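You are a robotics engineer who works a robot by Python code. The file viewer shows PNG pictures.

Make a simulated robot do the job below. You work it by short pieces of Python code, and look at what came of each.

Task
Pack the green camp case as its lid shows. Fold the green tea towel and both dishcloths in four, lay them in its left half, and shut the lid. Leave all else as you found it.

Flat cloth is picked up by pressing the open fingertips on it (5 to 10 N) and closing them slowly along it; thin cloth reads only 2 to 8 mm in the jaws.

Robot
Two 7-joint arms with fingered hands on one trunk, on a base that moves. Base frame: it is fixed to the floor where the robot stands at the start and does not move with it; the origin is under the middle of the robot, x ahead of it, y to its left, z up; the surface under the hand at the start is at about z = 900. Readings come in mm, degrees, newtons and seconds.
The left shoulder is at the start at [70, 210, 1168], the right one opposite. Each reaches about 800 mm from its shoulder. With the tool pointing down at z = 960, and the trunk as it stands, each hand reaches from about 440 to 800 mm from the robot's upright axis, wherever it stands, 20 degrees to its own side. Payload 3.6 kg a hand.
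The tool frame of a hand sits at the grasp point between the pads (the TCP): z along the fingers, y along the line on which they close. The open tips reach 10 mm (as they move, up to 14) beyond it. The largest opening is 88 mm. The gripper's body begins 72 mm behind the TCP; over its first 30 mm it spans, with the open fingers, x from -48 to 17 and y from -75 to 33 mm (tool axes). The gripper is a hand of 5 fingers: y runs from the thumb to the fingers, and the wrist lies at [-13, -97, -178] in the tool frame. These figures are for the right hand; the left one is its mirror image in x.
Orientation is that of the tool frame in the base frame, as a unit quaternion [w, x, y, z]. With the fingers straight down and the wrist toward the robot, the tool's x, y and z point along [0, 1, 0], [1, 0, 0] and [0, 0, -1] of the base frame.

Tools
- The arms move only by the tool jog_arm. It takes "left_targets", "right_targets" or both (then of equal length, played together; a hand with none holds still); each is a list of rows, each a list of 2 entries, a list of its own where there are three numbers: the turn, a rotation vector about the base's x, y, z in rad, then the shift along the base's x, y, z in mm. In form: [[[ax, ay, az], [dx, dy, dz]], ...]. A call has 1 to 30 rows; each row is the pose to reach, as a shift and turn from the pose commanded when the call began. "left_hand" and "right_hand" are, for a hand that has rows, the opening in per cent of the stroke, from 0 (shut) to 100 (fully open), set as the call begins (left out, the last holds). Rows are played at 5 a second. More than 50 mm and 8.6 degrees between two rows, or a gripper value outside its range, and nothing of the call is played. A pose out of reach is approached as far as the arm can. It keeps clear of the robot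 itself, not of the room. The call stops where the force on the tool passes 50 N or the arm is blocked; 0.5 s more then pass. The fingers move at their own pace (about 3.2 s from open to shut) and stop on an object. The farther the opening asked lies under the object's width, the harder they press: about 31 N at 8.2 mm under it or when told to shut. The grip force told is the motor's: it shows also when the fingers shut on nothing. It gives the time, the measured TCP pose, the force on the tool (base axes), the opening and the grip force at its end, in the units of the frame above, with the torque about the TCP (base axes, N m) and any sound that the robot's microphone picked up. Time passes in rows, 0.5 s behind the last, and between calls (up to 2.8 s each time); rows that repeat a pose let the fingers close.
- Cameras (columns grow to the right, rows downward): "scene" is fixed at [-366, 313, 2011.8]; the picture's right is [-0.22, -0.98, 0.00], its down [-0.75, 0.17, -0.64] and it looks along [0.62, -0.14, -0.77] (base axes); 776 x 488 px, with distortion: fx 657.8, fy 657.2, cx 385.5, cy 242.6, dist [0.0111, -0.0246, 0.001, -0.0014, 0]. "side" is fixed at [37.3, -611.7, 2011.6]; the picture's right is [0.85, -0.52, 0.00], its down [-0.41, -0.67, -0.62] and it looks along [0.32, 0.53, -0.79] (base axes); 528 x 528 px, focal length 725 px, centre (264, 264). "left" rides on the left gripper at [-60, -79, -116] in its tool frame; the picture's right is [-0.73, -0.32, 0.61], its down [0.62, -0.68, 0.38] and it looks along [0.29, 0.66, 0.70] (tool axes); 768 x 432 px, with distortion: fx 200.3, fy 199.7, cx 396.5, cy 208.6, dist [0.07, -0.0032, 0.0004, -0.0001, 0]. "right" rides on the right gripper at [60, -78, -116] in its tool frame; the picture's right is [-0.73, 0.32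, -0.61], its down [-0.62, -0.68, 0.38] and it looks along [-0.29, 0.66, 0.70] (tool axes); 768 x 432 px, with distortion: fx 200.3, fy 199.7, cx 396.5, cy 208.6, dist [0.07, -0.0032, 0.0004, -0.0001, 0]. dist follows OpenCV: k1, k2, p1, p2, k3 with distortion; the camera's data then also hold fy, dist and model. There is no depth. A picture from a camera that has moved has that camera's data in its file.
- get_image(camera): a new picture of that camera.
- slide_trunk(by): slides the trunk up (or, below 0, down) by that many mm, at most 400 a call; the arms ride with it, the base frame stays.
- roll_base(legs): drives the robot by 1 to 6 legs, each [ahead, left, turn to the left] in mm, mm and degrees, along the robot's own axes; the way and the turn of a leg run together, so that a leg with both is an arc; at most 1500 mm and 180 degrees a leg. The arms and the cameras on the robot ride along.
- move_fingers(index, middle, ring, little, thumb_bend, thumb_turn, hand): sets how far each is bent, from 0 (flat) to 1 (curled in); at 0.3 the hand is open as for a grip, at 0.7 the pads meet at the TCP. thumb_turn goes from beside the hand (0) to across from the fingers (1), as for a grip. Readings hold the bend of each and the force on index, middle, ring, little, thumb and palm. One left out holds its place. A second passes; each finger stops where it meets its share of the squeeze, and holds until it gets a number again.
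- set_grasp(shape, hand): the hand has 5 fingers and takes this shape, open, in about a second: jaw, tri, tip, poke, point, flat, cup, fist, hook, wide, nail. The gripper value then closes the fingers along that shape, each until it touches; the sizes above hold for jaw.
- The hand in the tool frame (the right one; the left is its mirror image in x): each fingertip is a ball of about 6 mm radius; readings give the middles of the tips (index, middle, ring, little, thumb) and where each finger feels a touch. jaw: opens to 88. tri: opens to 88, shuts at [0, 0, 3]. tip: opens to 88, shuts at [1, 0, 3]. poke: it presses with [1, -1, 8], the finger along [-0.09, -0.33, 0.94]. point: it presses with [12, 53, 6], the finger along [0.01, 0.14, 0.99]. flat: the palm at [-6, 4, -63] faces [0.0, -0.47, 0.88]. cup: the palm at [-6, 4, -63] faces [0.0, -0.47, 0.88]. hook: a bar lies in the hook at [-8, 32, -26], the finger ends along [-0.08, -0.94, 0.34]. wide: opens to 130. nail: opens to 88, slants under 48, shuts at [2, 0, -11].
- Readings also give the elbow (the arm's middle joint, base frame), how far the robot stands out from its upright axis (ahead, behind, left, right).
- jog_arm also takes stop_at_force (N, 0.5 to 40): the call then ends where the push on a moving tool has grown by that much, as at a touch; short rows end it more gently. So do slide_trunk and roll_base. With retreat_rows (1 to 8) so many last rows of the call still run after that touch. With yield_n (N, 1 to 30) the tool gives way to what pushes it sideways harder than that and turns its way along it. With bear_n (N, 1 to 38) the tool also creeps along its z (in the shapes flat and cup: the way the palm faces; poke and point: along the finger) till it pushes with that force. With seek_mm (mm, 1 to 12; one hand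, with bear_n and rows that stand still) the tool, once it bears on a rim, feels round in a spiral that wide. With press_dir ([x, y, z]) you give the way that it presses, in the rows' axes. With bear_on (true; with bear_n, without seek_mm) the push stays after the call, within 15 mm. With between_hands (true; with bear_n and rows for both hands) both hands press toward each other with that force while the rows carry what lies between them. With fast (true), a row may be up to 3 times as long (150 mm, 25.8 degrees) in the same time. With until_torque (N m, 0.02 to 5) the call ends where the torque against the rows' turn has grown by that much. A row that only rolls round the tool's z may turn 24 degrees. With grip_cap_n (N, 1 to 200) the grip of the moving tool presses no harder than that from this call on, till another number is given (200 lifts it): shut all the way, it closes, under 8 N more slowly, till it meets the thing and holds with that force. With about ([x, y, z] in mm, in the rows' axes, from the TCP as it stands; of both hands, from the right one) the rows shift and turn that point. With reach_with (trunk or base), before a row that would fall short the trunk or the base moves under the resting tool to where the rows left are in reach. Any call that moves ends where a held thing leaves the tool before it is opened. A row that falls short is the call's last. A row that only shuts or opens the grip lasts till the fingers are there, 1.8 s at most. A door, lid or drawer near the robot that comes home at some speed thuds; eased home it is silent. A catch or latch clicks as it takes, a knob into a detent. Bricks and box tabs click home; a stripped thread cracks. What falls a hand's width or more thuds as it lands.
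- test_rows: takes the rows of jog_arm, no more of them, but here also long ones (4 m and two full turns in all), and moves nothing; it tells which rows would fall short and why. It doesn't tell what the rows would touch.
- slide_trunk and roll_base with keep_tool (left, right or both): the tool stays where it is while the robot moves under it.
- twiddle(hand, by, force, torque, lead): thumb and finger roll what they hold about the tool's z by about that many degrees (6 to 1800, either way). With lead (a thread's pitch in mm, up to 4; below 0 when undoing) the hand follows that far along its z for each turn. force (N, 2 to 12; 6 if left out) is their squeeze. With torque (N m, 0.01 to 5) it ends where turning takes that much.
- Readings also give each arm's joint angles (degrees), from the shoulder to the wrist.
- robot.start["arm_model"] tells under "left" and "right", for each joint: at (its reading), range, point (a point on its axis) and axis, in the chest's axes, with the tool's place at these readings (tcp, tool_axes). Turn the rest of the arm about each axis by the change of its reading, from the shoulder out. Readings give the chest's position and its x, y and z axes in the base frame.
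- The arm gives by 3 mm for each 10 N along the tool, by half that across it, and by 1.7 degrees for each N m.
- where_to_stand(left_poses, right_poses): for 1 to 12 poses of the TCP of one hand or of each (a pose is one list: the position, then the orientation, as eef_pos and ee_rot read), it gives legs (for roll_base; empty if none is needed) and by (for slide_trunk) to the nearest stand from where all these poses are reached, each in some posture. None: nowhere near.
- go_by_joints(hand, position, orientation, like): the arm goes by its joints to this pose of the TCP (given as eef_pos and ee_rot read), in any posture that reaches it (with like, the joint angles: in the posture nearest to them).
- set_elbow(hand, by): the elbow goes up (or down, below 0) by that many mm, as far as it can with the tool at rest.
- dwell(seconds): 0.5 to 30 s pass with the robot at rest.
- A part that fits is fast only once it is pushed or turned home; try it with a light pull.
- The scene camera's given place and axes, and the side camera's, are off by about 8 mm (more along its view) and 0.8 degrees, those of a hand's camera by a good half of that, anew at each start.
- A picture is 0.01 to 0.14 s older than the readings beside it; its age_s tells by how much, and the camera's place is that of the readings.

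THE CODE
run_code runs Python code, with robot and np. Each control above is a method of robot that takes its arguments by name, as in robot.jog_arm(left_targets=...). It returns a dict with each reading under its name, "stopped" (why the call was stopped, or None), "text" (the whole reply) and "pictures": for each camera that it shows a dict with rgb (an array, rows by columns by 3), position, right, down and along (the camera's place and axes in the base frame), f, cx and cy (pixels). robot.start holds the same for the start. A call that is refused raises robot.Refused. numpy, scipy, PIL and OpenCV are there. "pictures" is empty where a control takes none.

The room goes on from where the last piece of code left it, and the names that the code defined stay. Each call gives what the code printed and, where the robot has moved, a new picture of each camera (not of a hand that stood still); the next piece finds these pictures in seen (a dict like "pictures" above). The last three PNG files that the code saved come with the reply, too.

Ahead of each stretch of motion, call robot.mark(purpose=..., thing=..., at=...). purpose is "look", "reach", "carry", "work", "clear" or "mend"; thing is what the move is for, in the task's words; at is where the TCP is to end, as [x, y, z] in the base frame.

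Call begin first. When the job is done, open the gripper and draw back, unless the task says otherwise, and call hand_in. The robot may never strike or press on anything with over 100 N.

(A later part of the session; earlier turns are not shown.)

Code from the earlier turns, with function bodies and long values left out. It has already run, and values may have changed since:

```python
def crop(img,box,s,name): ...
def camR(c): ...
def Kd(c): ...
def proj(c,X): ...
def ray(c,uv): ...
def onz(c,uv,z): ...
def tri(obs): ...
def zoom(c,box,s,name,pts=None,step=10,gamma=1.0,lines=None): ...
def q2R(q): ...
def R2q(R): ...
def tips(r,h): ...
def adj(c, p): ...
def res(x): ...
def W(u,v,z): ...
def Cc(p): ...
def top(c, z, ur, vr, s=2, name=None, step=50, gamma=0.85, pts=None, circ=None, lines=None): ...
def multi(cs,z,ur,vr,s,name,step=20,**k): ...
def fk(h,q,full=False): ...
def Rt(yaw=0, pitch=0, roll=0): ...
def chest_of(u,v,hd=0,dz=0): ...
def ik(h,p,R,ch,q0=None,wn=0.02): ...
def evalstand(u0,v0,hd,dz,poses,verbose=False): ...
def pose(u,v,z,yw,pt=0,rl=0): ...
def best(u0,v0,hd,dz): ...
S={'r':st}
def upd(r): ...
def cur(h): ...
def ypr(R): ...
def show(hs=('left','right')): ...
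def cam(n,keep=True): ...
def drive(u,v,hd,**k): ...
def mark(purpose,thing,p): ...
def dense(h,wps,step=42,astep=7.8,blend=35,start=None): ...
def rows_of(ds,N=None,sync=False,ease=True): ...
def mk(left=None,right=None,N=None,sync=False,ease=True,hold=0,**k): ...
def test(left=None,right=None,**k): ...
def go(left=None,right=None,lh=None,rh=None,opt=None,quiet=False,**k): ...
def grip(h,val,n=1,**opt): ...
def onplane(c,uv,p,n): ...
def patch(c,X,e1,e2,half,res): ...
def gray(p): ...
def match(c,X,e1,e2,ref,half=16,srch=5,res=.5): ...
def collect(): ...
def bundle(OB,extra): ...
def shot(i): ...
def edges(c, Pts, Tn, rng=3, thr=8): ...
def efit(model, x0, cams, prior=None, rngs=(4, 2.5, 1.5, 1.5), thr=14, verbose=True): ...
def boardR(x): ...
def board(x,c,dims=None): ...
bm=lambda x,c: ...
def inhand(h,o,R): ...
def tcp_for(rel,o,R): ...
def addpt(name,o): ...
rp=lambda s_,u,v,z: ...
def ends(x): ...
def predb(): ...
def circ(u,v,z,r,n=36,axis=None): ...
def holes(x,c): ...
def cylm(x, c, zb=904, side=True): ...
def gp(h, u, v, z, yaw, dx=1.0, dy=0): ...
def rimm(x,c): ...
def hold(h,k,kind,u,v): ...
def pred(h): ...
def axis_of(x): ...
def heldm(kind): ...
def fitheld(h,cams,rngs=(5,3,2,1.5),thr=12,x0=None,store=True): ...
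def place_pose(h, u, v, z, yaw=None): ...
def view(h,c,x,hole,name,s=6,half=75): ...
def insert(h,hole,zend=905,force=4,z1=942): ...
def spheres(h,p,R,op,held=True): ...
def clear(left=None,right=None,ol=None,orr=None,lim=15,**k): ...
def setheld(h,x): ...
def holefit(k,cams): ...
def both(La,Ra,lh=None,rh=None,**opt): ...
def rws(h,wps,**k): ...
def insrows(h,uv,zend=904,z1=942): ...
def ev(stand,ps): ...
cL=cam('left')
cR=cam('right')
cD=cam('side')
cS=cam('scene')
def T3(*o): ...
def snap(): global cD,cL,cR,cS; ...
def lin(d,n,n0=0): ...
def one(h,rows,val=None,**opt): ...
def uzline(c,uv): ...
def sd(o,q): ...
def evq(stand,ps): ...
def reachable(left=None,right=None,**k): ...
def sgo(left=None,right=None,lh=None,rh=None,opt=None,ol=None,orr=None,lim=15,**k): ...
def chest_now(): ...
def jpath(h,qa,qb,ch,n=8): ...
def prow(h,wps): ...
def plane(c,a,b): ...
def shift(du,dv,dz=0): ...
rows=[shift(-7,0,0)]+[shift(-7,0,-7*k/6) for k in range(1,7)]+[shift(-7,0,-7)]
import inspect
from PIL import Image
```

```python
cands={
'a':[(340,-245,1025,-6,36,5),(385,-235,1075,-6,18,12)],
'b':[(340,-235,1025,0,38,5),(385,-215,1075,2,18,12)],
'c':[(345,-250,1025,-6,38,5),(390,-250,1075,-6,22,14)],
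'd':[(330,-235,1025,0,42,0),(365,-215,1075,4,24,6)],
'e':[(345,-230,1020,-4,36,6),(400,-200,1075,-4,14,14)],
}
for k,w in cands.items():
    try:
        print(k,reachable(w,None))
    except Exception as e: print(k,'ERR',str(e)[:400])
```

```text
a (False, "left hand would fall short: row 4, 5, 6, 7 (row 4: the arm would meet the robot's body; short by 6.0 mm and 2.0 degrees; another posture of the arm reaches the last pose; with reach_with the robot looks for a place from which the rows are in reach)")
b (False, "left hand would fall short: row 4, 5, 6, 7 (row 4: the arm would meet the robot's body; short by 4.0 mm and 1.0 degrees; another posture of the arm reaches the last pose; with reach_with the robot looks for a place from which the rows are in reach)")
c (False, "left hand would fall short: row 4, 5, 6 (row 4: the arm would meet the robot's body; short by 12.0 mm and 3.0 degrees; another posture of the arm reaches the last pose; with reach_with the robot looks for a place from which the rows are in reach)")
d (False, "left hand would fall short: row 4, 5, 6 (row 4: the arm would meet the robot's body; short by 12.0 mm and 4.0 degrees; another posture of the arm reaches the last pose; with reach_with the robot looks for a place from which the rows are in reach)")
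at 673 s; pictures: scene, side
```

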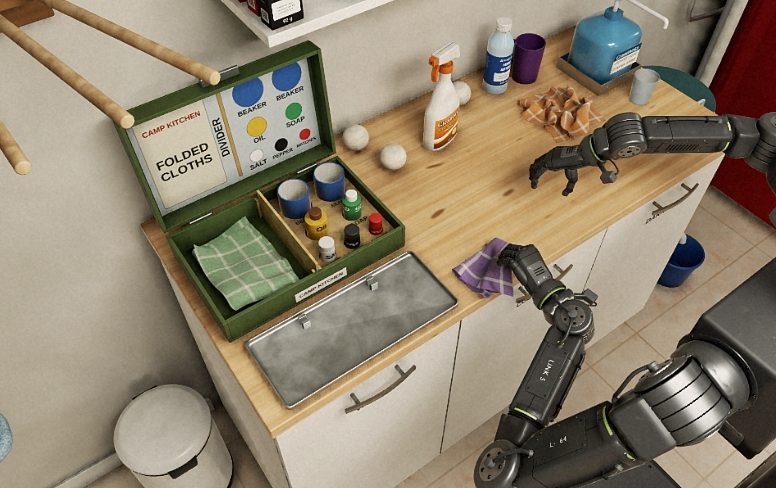

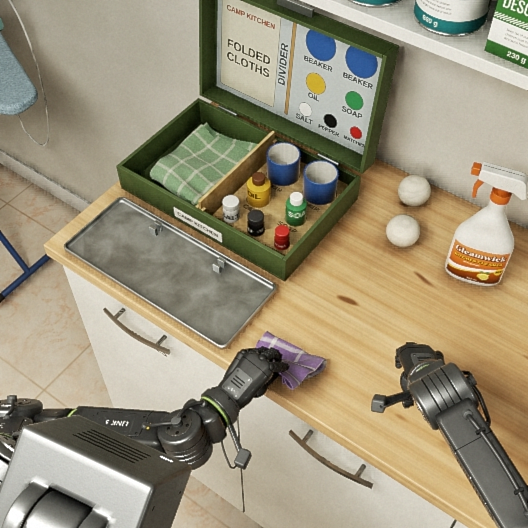

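```python
cands={
'a':[(330,-235,1025,-6,50,0),(350,-200,1075,-6,45,0)],
'b':[(330,-225,1025,-6,46,0),(360,-170,1075,-6,30,6),(380,-110,1120,-6,15,12)],
'c':[(330,-235,1025,0,46,-8),(350,-205,1075,4,24,-4),(380,-150,1120,0,12,8)],
'd':[(330,-240,1025,-20,46,0),(360,-215,1075,-25,26,6)],
'e':[(330,-240,1025,10,46,0),(360,-215,1075,18,26,6)],
'f':[(330,-250,1025,-6,52,0),(350,-250,1075,-6,52,0)],
'g':[(330,-235,1025,-6,50,8),(355,-200,1075,-6,44,16),(380,-150,1120,-6,30,16)],
}
for k,w in cands.items():
    try:
        print(k,reachable(w,None))
    except Exception as e: print(k,'ERR',str(e)[:400])
```

```text
a (True, 'every row is in reach')
b (True, 'every row is in reach')
c (True, 'every row is in reach')
d (True, 'every row is in reach')
e (False, "left hand would fall short: row 5, 6, 7 (row 5: the arm would meet the robot's body; short by 14.0 mm and 5.0 degrees; another posture of the arm reaches the last pose; with reach_with the robot looks for a place from which the rows are in reach)")
f (True, 'every row is in reach')
g (False, "left hand would fall short: row 6, 7 (row 6: the arm would meet the robot's body; short by 22.0 mm and 4.0 degrees; another posture of the arm reaches the last pose; with reach_with the robot looks for a place from which the rows are in reach)")
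at 673 s; pictures: scene, side
```

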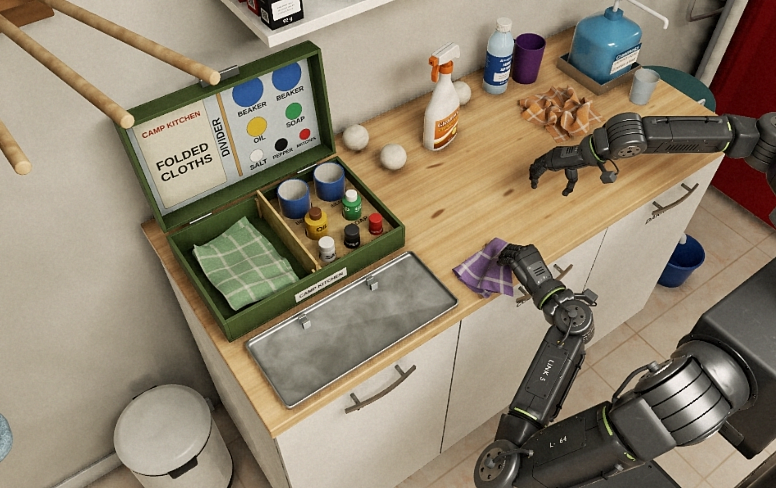

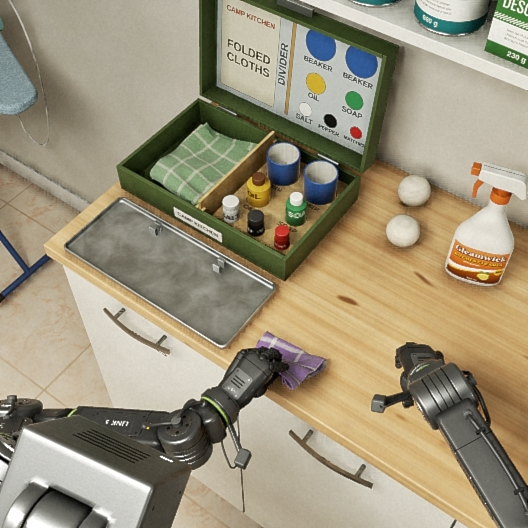

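```python
L=[(333,-238,1030,-6,48,0),(362,-200,1085,-7,33,4),(386,-164,1145,-6,16,10)]
R=[(345,-458,1025,34,10,0),(305,-488,1050,33,16,0),(275,-516,1071,33,21,0)]
print(reachable(L,R,sync=True))
mark('carry','purple dishcloth',(386,-164,1145))
sgo(left=L,right=R,sync=True,step=26)
snap()
Image.fromarray(cL['rgb']).resize((1536,864)).save('/tmp/l.png')
Image.fromarray(cS['rgb']).crop((380,130,620,330)).resize((1200,1000),Image.LANCZOS).save('/tmp/s.png')
Image.fromarray(cD['rgb']).crop((150,200,400,420)).resize((1250,1100),Image.LANCZOS).save('/tmp/d.png')
```

```text
(True, 'every row is in reach')
10 rows; hands apart 162 {}
every row is in reach
t 675.8 stopped None base [-198.8 -343.6] 0.7 chest z 1178.6 []
  left [ 386.9 -164.1 1144.7] [-5.6 15.8  9.7] F [-0.9 -1.3 -1.3] T [0.14, -0.22, 0.1] open 0.0 grip 15.9 ff [0.0, 0.0, 0.1, 0.1, 0.1, 0.0] q [99.0, 47.0, -81.0, 111.0, 52.0, -81.0, 55.0] elb [  95.   76. 1221.]
  right [ 275.8 -515.9 1071.6] [33.1 20.7  0. ] F [-1.1  0.1 -0.4] T [0.03, -0.12, -0.11] open 53.4 grip 0.0 ff [0.1, 0.0, 0.0, 0.1, 0.0, 0.0] q [81.0, 76.0, -74.0, 135.0, 62.0, -46.0, 37.0] elb [ -23. -843. 1171.]
at 676 s; pictures: scene, right, left, side, l.png, s.png, d.png
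```

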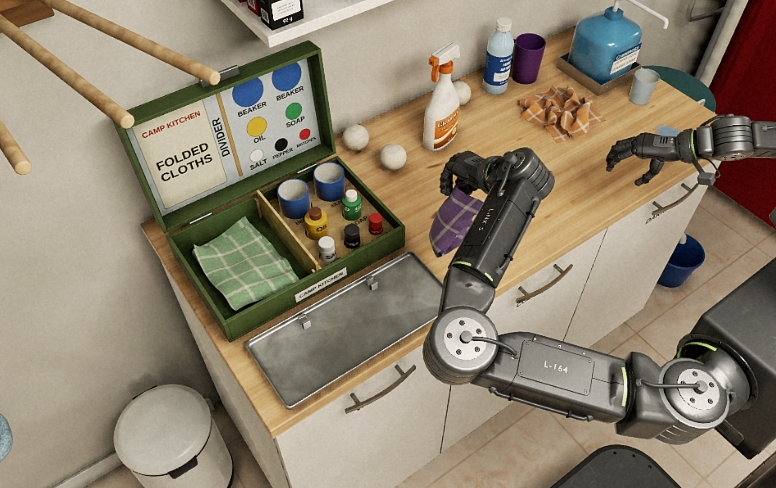

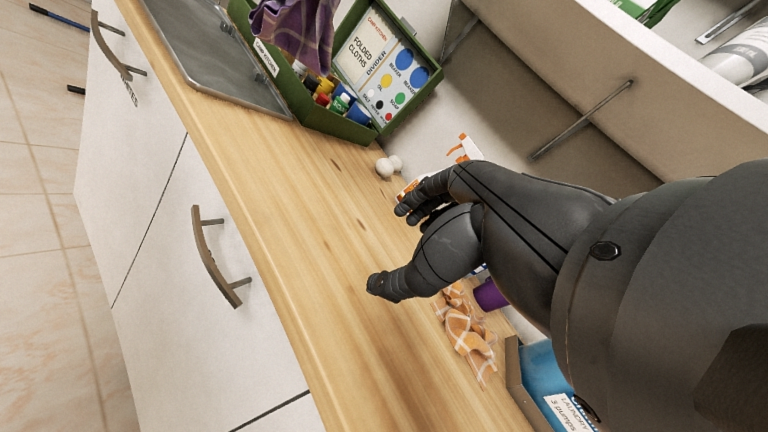

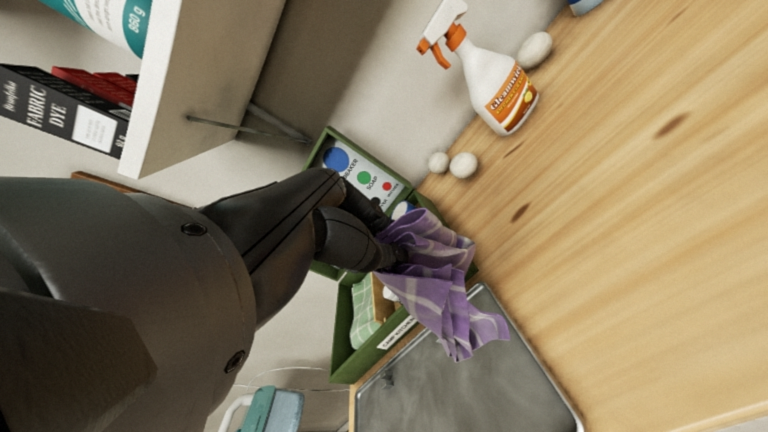

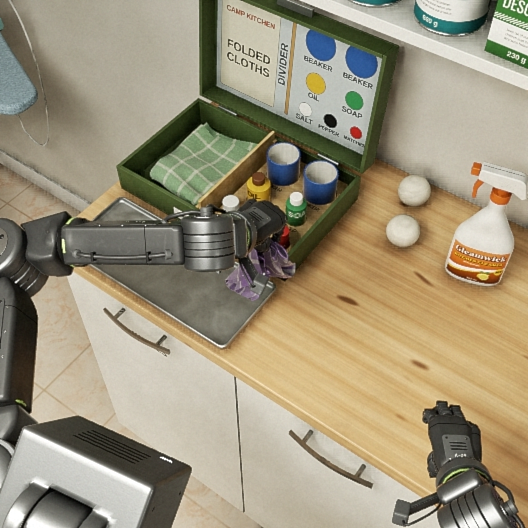

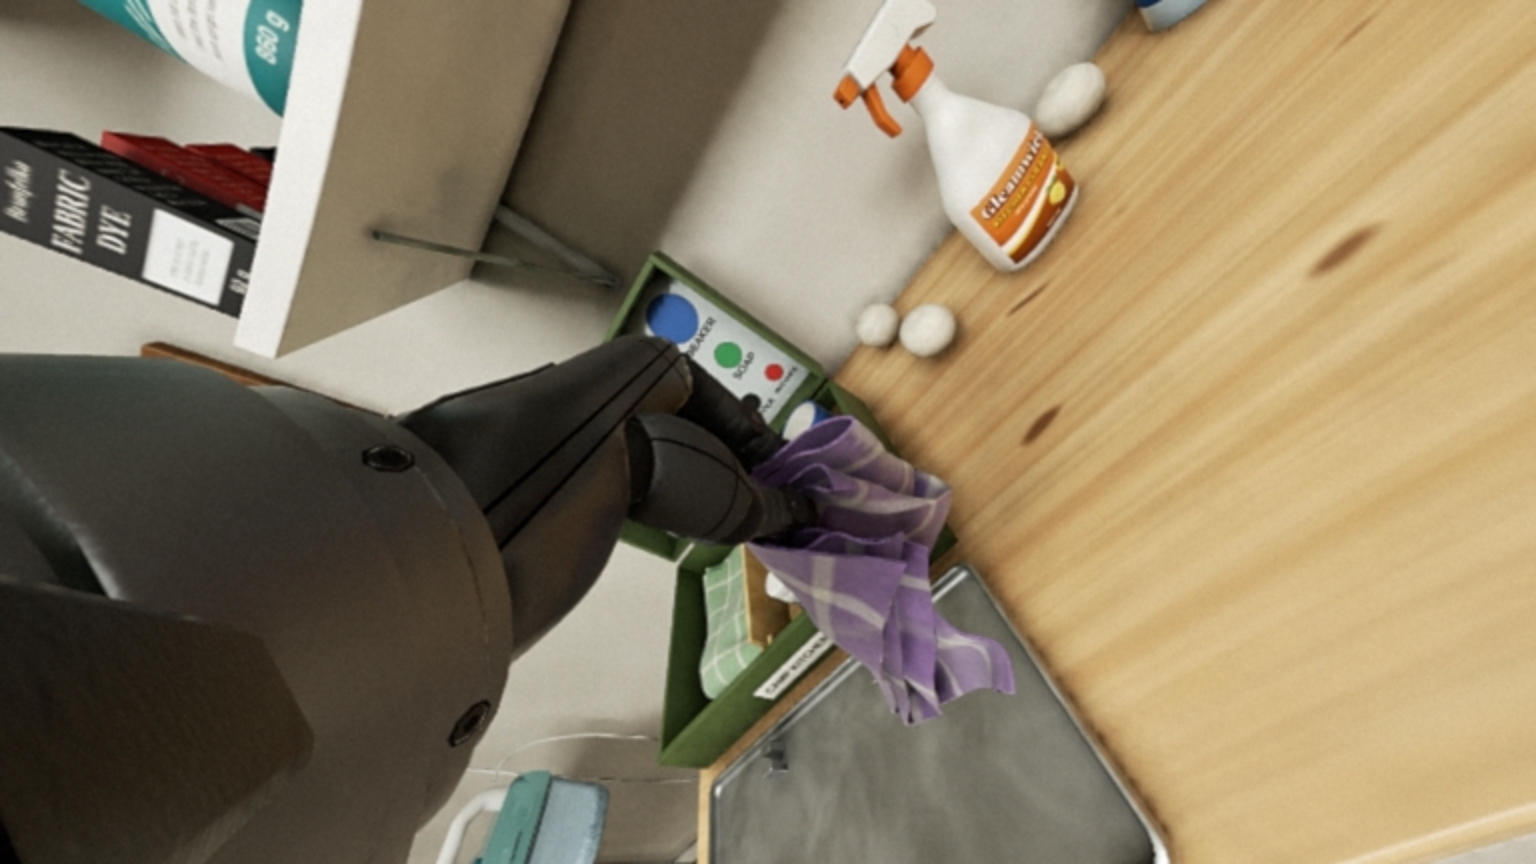

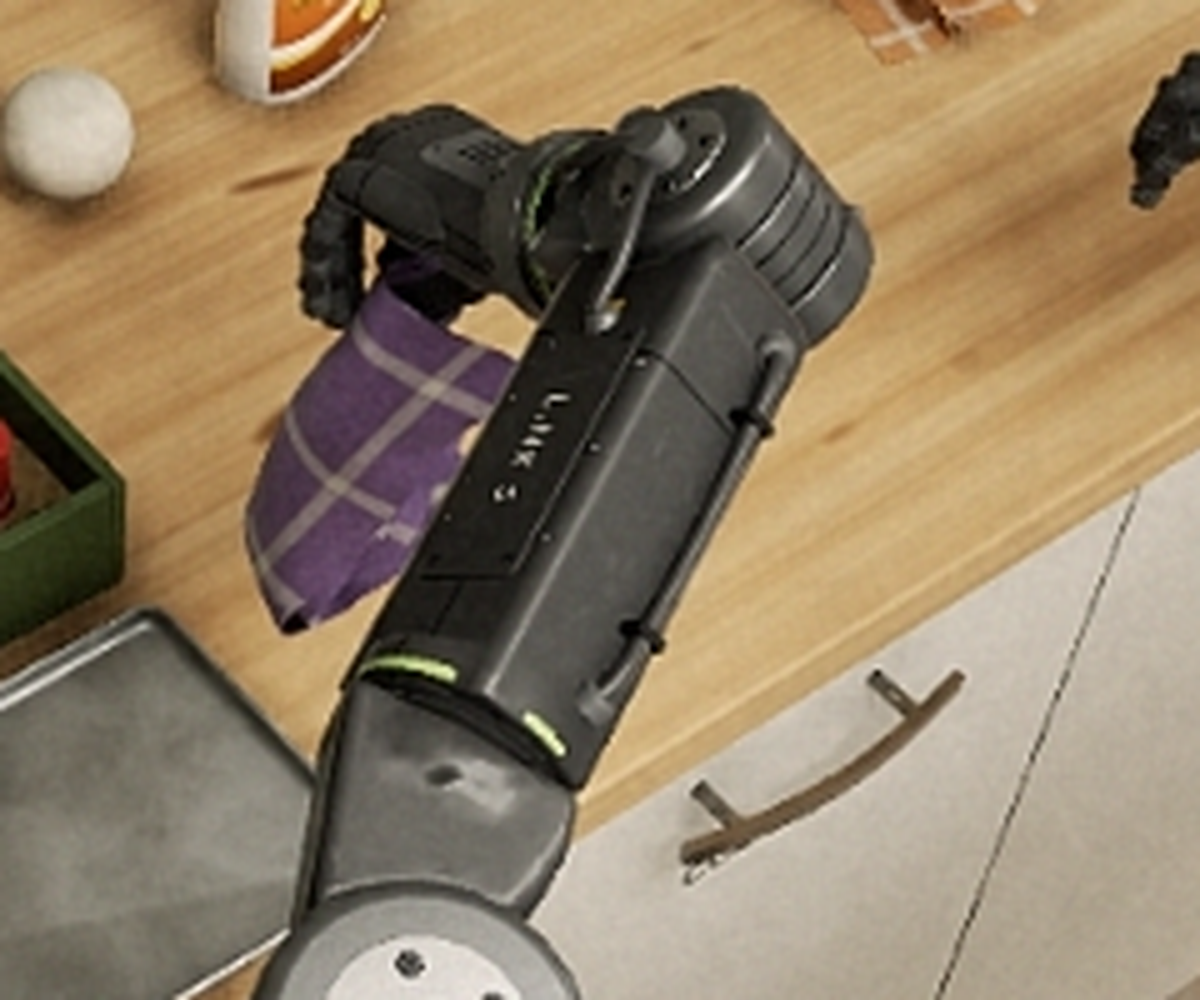

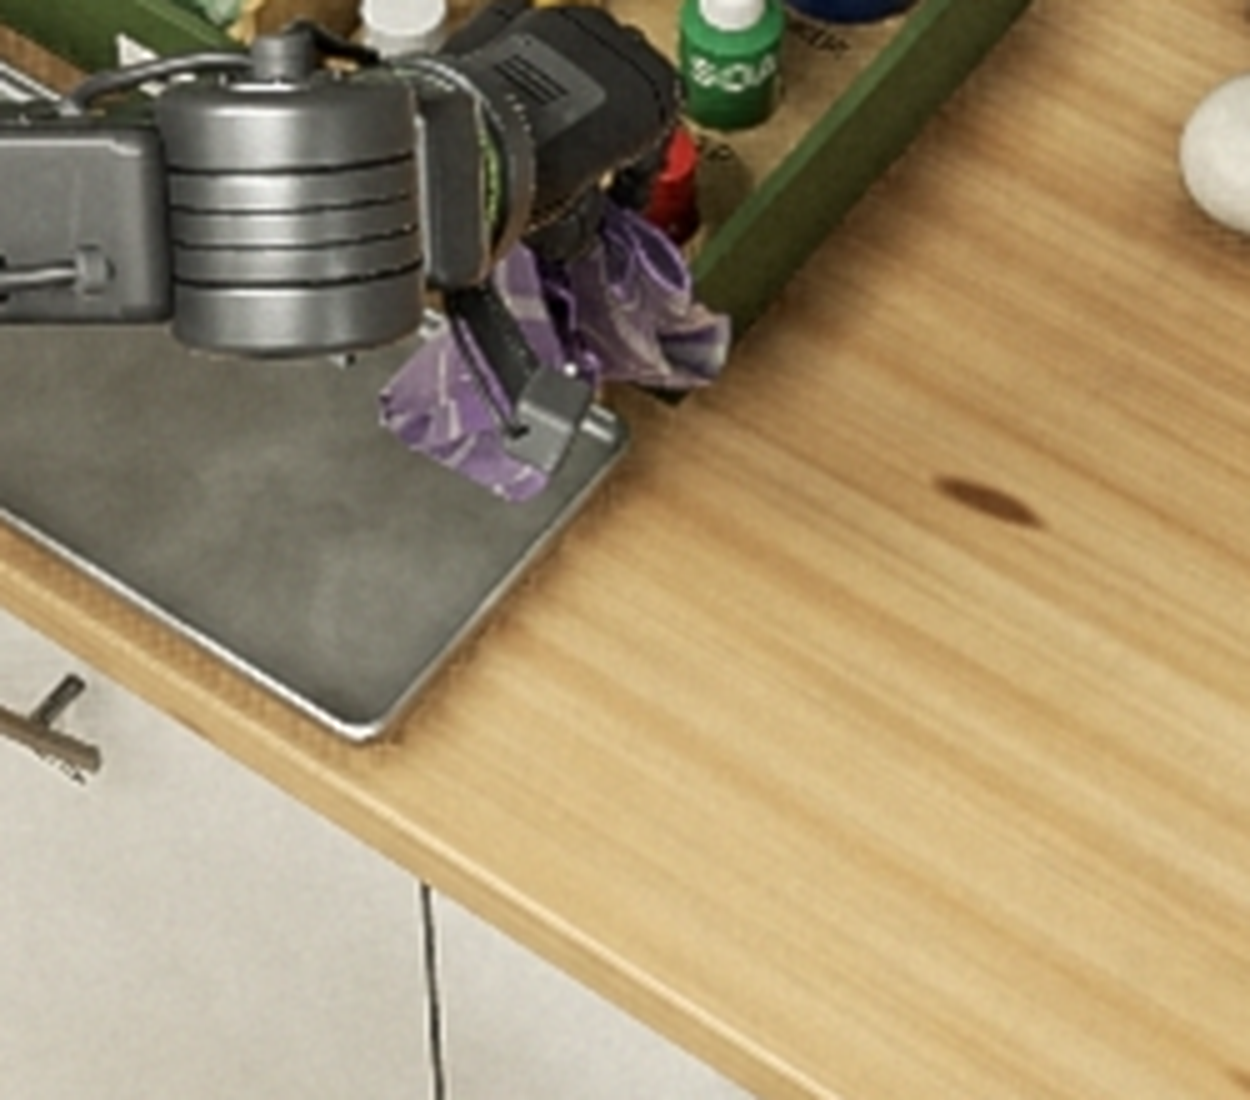

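```python
print(T3((cL,(506,345)),(cD,(256,299))))
print(T3((cL,(454,361)),(cD,(227,283))))
print(T3((cL,(474,246)),(cD,(295,268))))
print(T3((cL,(426,210)),(cD,(287,256))))
print(T3((cS,(438,256)),(cD,(227,283))))
print(Cc(tips(S['r'],'left')))
Image.fromarray(cR['rgb']).crop((220,0,400,130)).resize((1260,910),Image.LANCZOS).save('/tmp/r.png')
Image.fromarray(cL['rgb']).crop((340,180,540,380)).resize((1200,1200),Image.LANCZOS).save('/tmp/l.png')
```

```text
[ 304.2 -195.6 1120.4] [9.2, 2.6]
[ 304.2 -195.6 1120.4]
[ 340.7 -112.9 1051.2] [0.6, 0.2]
[ 340.7 -112.9 1051.2]
[ 463.4 -167.7  994.8] [4.0, 3.0]
[ 463.4 -167.7  994.8]
[ 377.8 -203.9 1149.8] [0.4, 0.2]
[ 377.8 -203.9 1149.8]
[ 352.9 -101.7 1027.3] [0.4, 0.4]
[ 352.9 -101.7 1027.3]
[[ 391.  -168.6 1140.8]
 [ 392.2 -152.4 1142.9]
 [ 386.8 -140.4 1148.7]
 [ 385.9 -129.7 1160.3]
 [ 379.2 -161.7 1138.6]]
at 676 s; pictures: r.png, l.png
```

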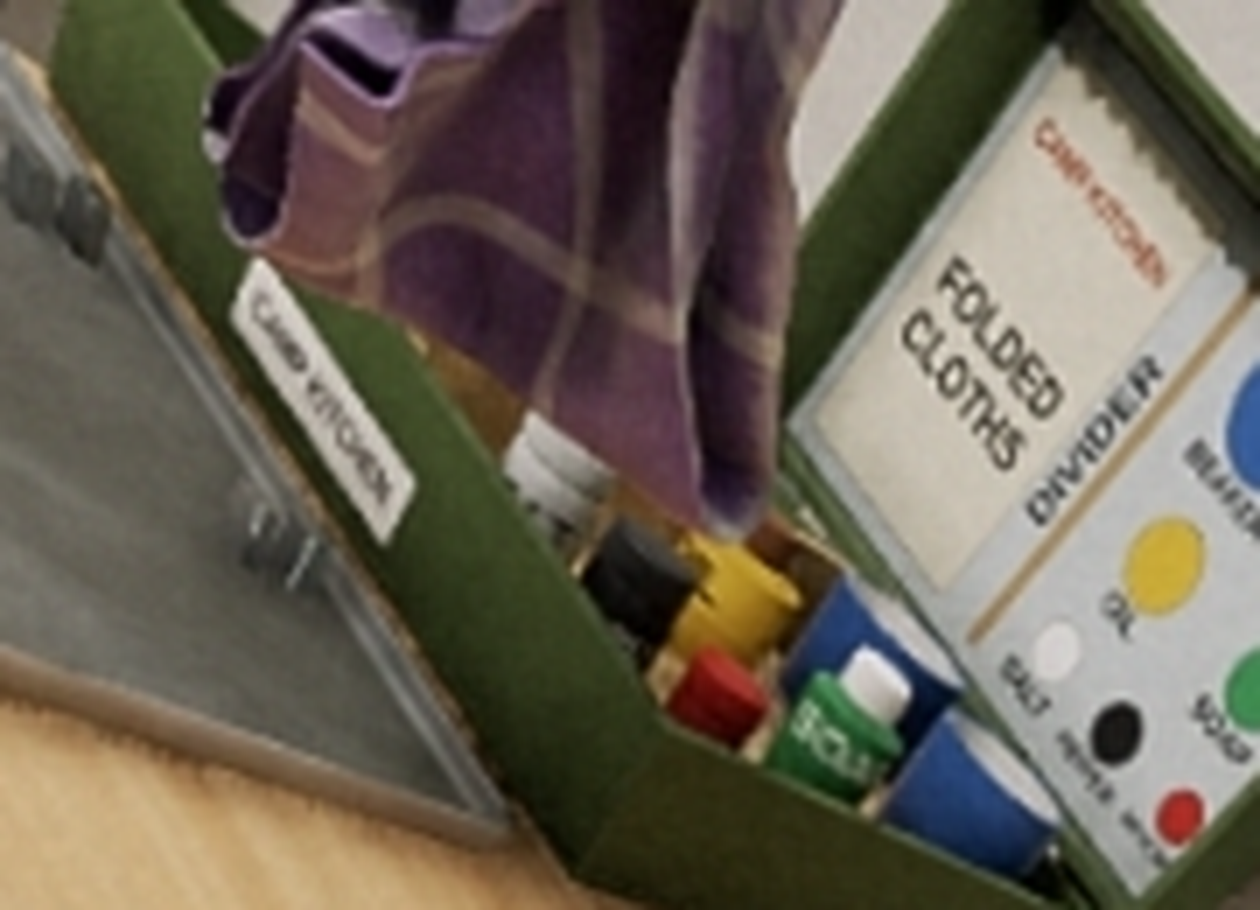

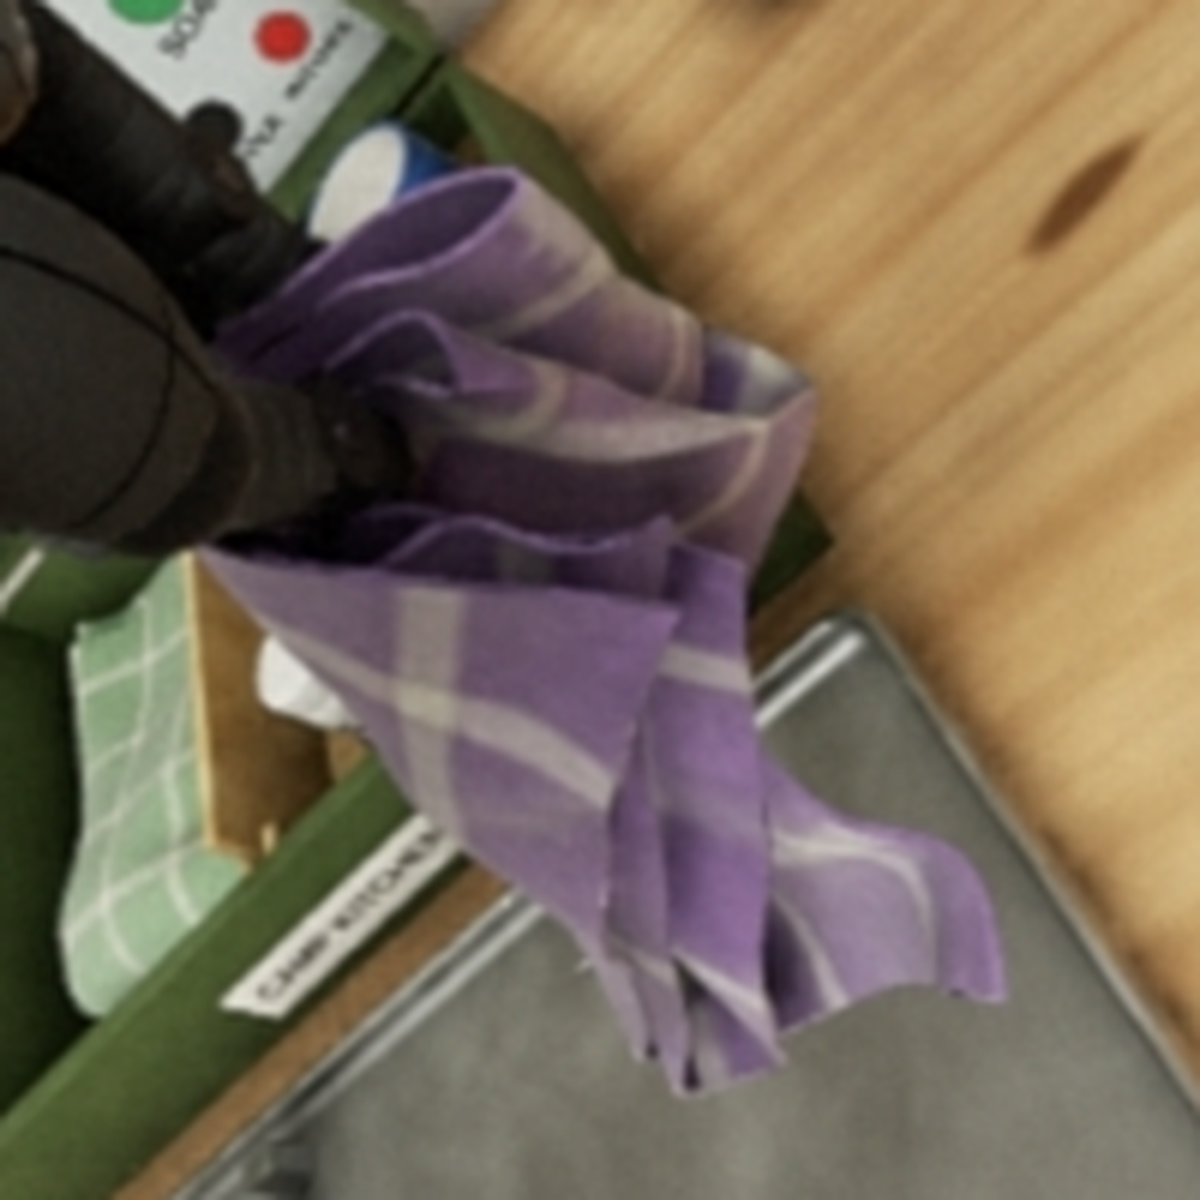

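```python
mark('carry','purple dishcloth',(565,178,1145))
drive(-20,-2,0)
L=[(572,172,1085,-2,10,10),(590,168,1052,-2,5,7)]
print(reachable(L+[(622,166,1018,-3,-3,3),(650,165,988,-5,-12,-2),(670,164,975,-8,-14,-6),(684,164,962,-10,-14,-8)],None))
show()
```

```text
(True, 'every row is in reach')
t 678.8 stopped None base [-6.4 -8.3] -0.2 chest z 1178.7 []
  left [ 573.9  158.6 1145.5] [-6.6 16.   9.9] F [-0.  -1.4 -0.8] T [0.14, -0.08, 0.12] open 0.0 grip 15.9 ff [0.0, 0.0, 0.0, 0.1, 0.0, 0.0] q [99.0, 48.0, -81.0, 111.0, 52.0, -81.0, 56.0] elb [ 287.  406. 1221.]
  right [ 457.2 -191.3 1071.9] [32.3 20.8  0.1] F [-0.6 -0.3  0.5] T [-0.0, -0.01, -0.05] open 53.4 grip 0.0 ff [0.0, 0.0, 0.0, 0.0, 0.0, 0.0] q [81.0, 76.0, -74.0, 135.0, 62.0, -46.0, 37.0] elb [ 155. -512. 1171.]
at 679 s; pictures: scene, right, left, side
```

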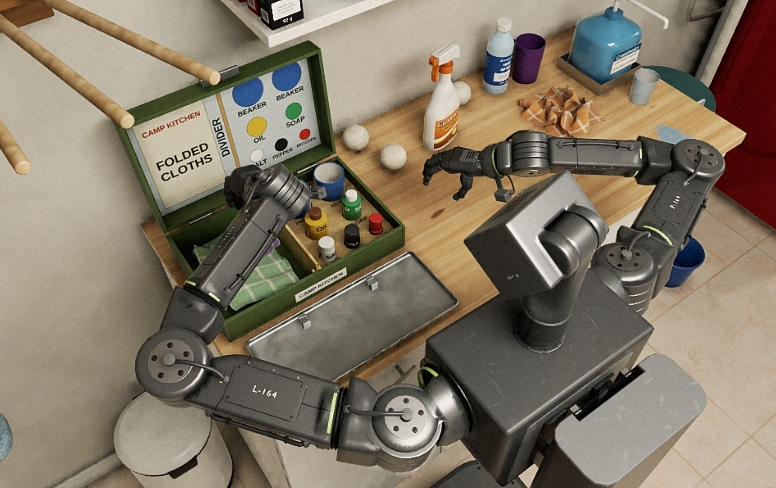

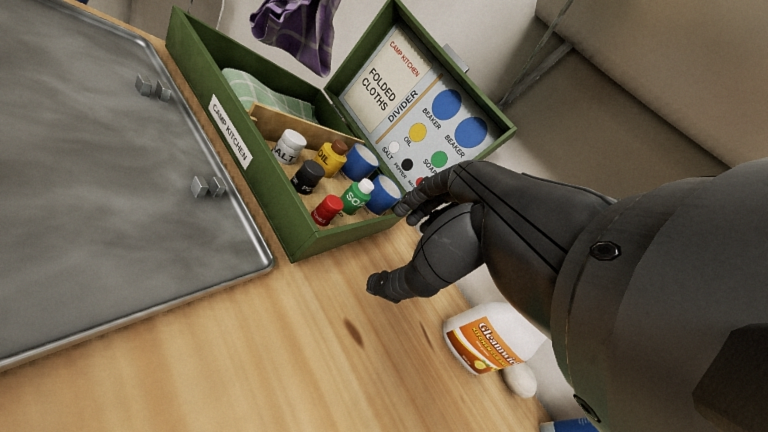

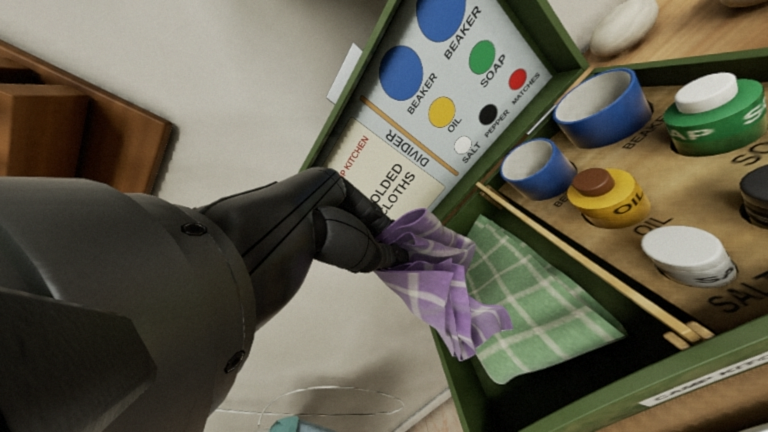

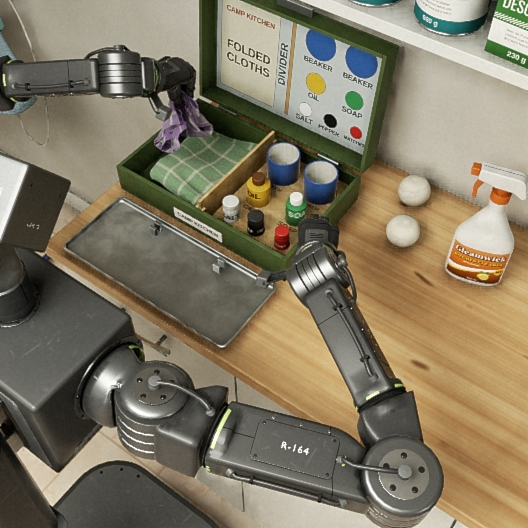

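```python
mark('carry','purple dishcloth',(652,165,988))
sgo(left=[(576,166,1085,-3,10,10),(592,168,1052,-2,5,7,{'step':16}),(624,166,1018,-3,-3,2,{'step':14}),(652,165,990,-5,-12,-4,{'step':12})],step=24)
snap()
Image.fromarray(cL['rgb']).crop((300,130,620,400)).resize((1280,1080),Image.LANCZOS).save('/tmp/l.png')
Image.fromarray(cD['rgb']).crop((110,70,290,220)).resize((1260,1050),Image.LANCZOS).save('/tmp/d.png')
Image.fromarray(cS['rgb']).crop((150,160,350,330)).resize((1200,1020),Image.LANCZOS).save('/tmp/s.png')
```

```text
13 rows; hands apart 241 {}
every row is in reach
t 682.2 stopped None base [-6.3 -8. ] -0.2 chest z 1179.1 []
  left [652.9 166.9 989.1] [ -5.1 -12.2  -4.1] F [-0.2  0.5  1.9] T [-0.02, 0.04, -0.03] open 0.0 grip 15.9 ff [0.0, 0.0, 0.0, 0.0, 0.1, 0.1] q [93.0, 32.0, -95.0, 66.0, 84.0, -65.0, 33.0] elb [ 337.  337. 1191.]
at 683 s; pictures: scene, left, side, l.png, d.png, s.png
```

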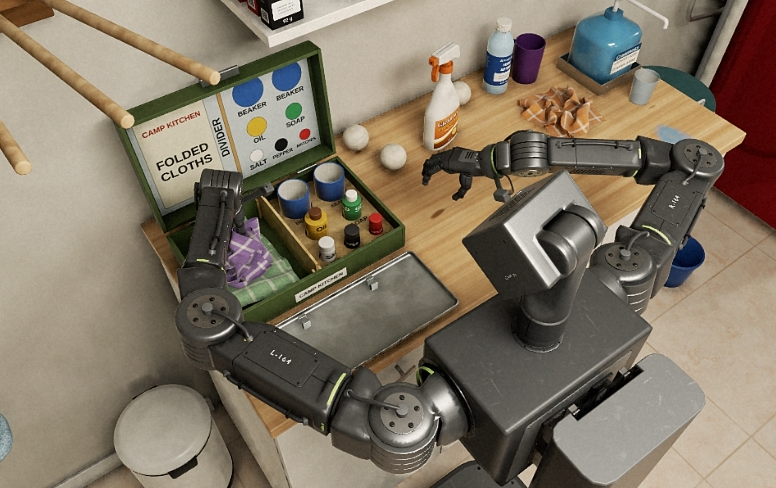

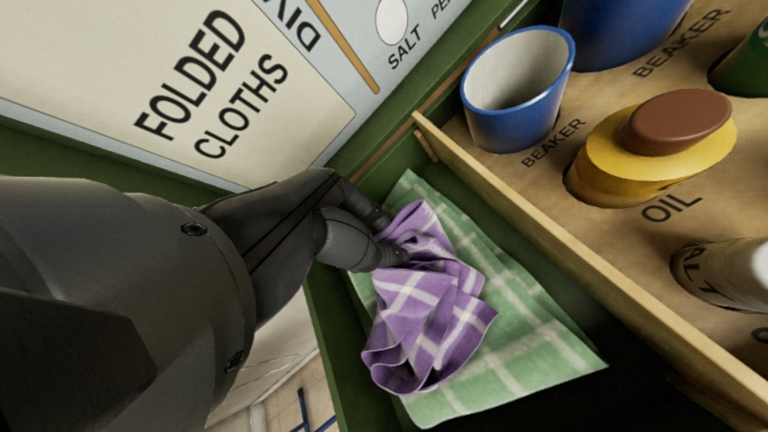

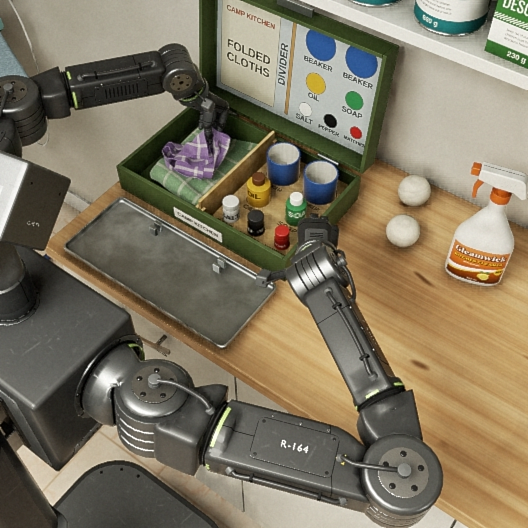

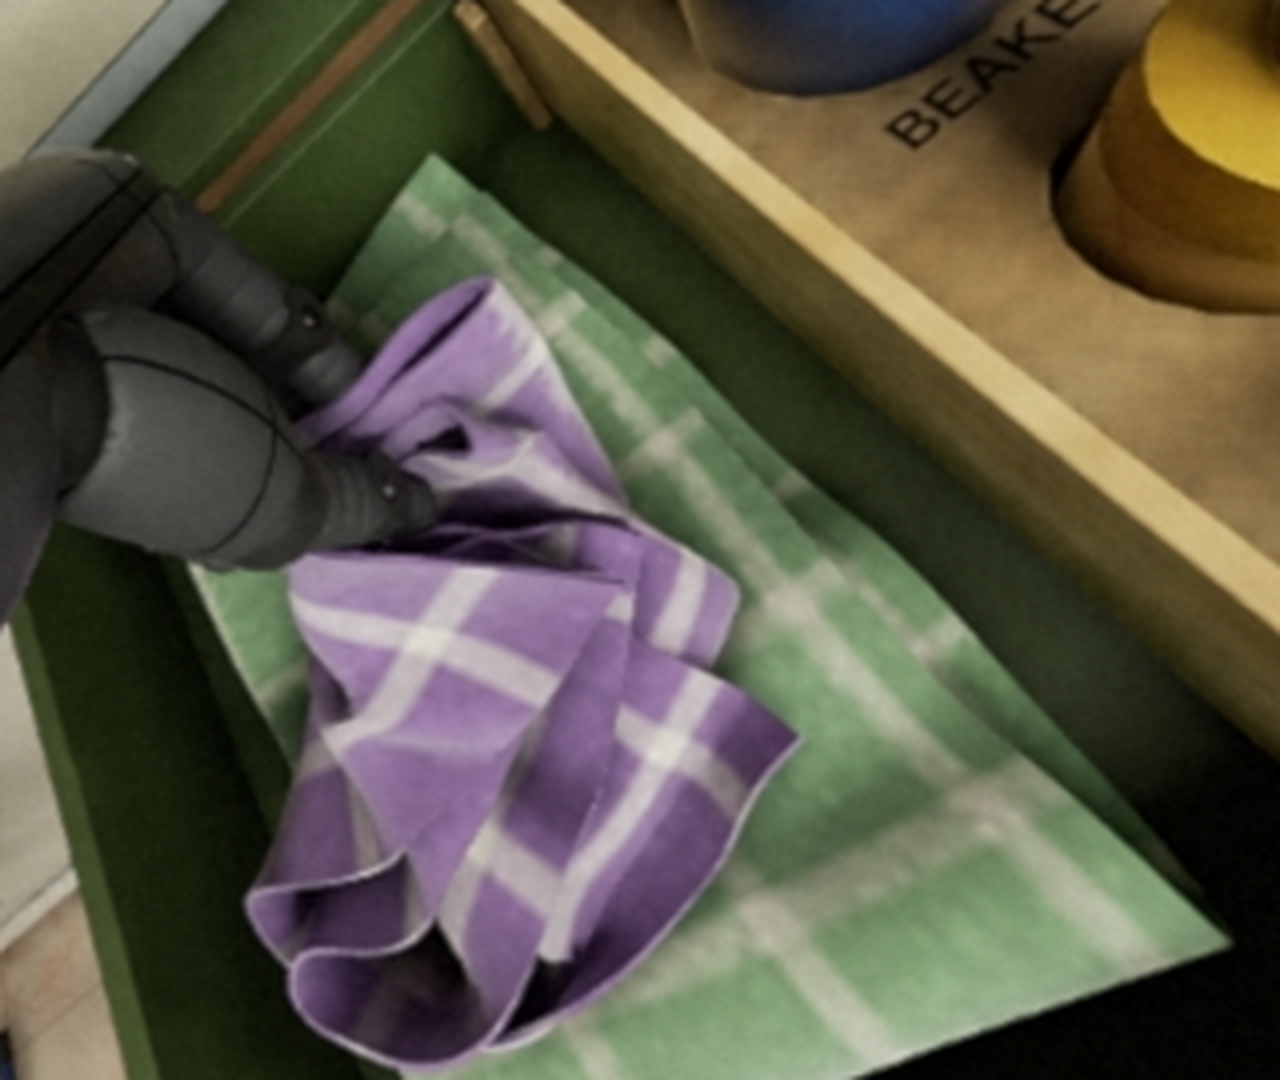

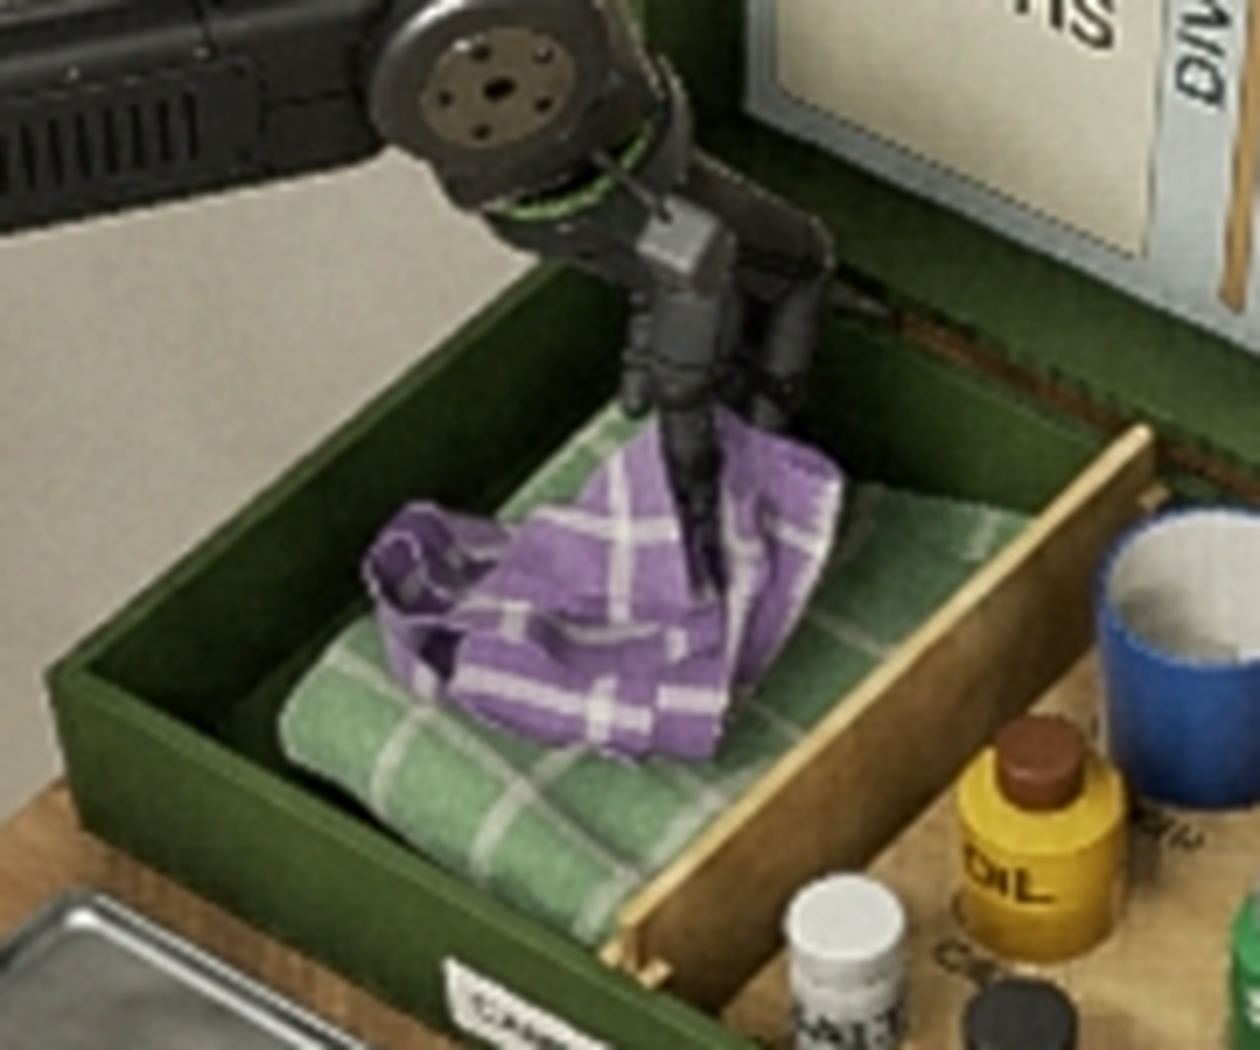

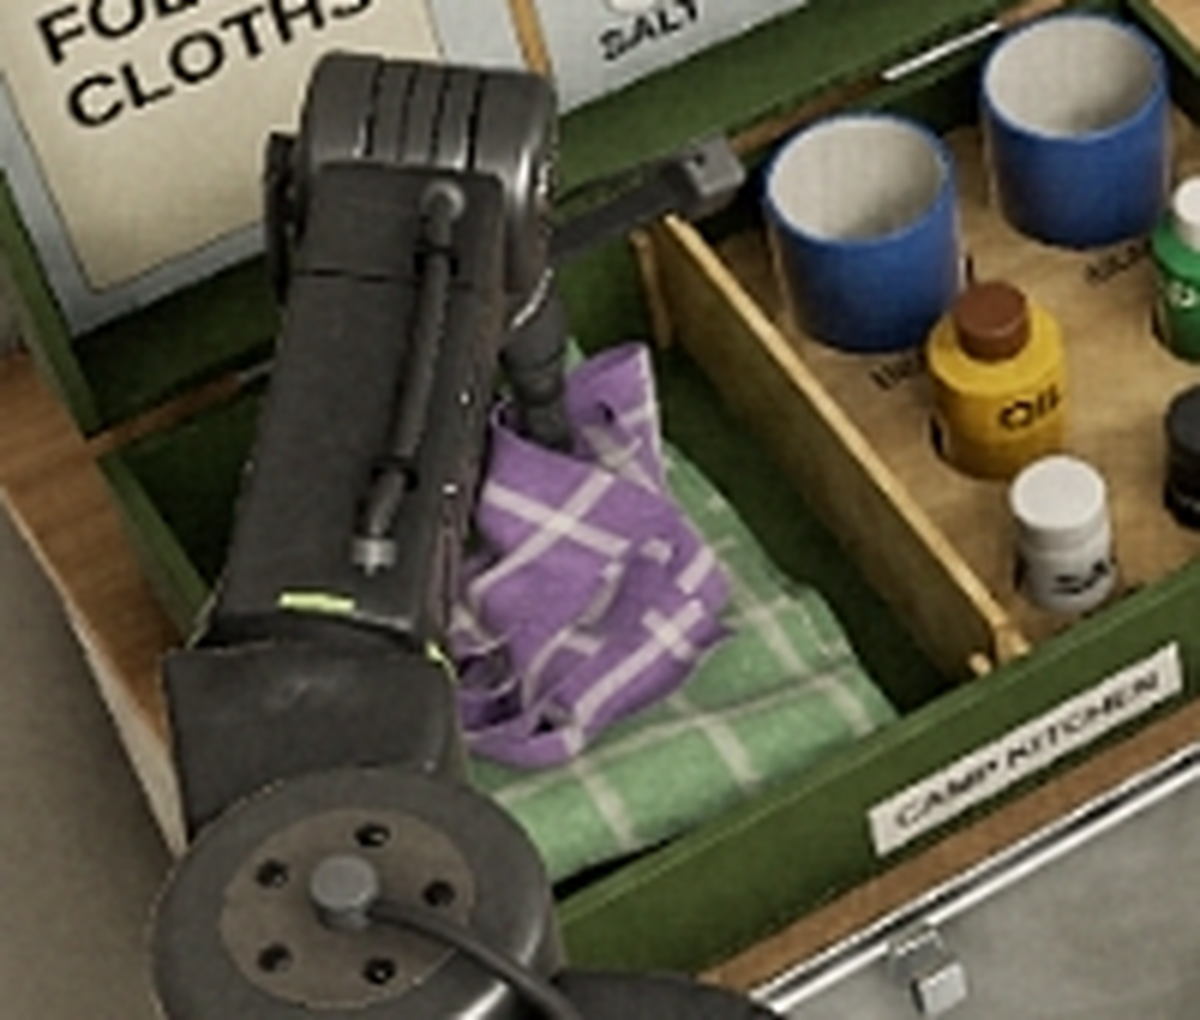

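```python
P={'L1':((455,276.3),(261.7,250.8)),'L3':((485,277.5),(270.8,255)),'L4':((500,315),(272.5,265)),'TR':((422.5,200),(257.5,217.5)),'crease':((372.5,272.5),(232.5,228.3))}
for k,(a,b) in P.items():
    print(k,end=' '); T3((cL,a),(cS,b))
for k,a,b in [('L4',(500,315),(212.1,178.1)),('TR',(422.5,200),(230.3,138.6)),('loop1',(362.5,355),(170,142)),('loop2',(374,375),(162,150)),('loop3',(422,391),(171,168)),('crease',(372.5,272.5),(204,130))]:
    print(k,end=' '); T3((cL,a),(cD,b))
print(Cc(tips(S['r'],'left')))
```

```text
L1 [610.1 148.1 961.2] [1.2, 0.4]
L3 [599.2 133.4 947.9] [0.9, 0.3]
L4 [575.  142.9 947. ] [1.2, 0.4]
TR [ 654.5  125.6 1008.3] [1.0, 0.3]
crease [ 638.5  181.5 1021.8] [8.8, 2.9]
L4 [581.8 130.7 954.4] [18.1, 6.0]
TR [ 658.3  126.1 1003.8] [1.1, 0.4]
loop1 [606.  245.5 971.2] [1.0, 0.4]
loop2 [590.8 256.5 953.6] [0.3, 0.1]
loop3 [565.8 217.8 948.8] [9.7, 3.2]
crease [ 634.8  176.1 1019.6] [4.1, 1.2]
[[654.8 161.5 984.7]
 [656.  177.8 982.9]
 [653.5 190.9 988.2]
 [657.8 203.7 996.5]
 [643.1 168.5 987.2]]
at 683 s; pictures: none, as the robot has not moved
```

```python
L=[(670,163,972,-8,-15,-4),(688,161,954,-10,-17,-3)]
print(reachable(L,None,step=10))
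mark('mend','purple dishcloth',(688,161,954))
sgo(left=L,step=10)
snap()
def three(lb=(300,130,620,400),db=(110,70,290,220),sb=(150,160,350,330)):
    Image.fromarray(cL['rgb']).crop(lb).resize(((lb[2]-lb[0])*4,(lb[3]-lb[1])*4),Image.LANCZOS).save('/tmp/l.png')
    Image.fromarray(cD['rgb']).crop(db).resize(((db[2]-db[0])*7,(db[3]-db[1])*7),Image.LANCZOS).save('/tmp/d.png')
    Image.fromarray(cS['rgb']).crop(sb).resize(((sb[2]-sb[0])*6,(sb[3]-sb[1])*6),Image.LANCZOS).save('/tmp/s.png')
three()
```

```text
(True, 'every row is in reach')
7 rows; hands apart 282 {}
every row is in reach
t 685.5 stopped None base [-6.3 -8. ] -0.2 chest z 1179.1 []
  left [688.4 161.4 954.2] [ -9.7 -16.7  -2.9] F [-0.6  0.2  1.7] T [-0.0, -0.03, -0.01] open 0.0 grip 15.9 ff [0.0, 0.0, 0.0, 0.1, 0.1, 0.0] q [88.0, 17.0, -92.0, 36.0, 89.0, -66.0, 11.0] elb [ 363.  261. 1168.]
at 686 s; pictures: scene, left, side, l.png, d.png, s.png
```

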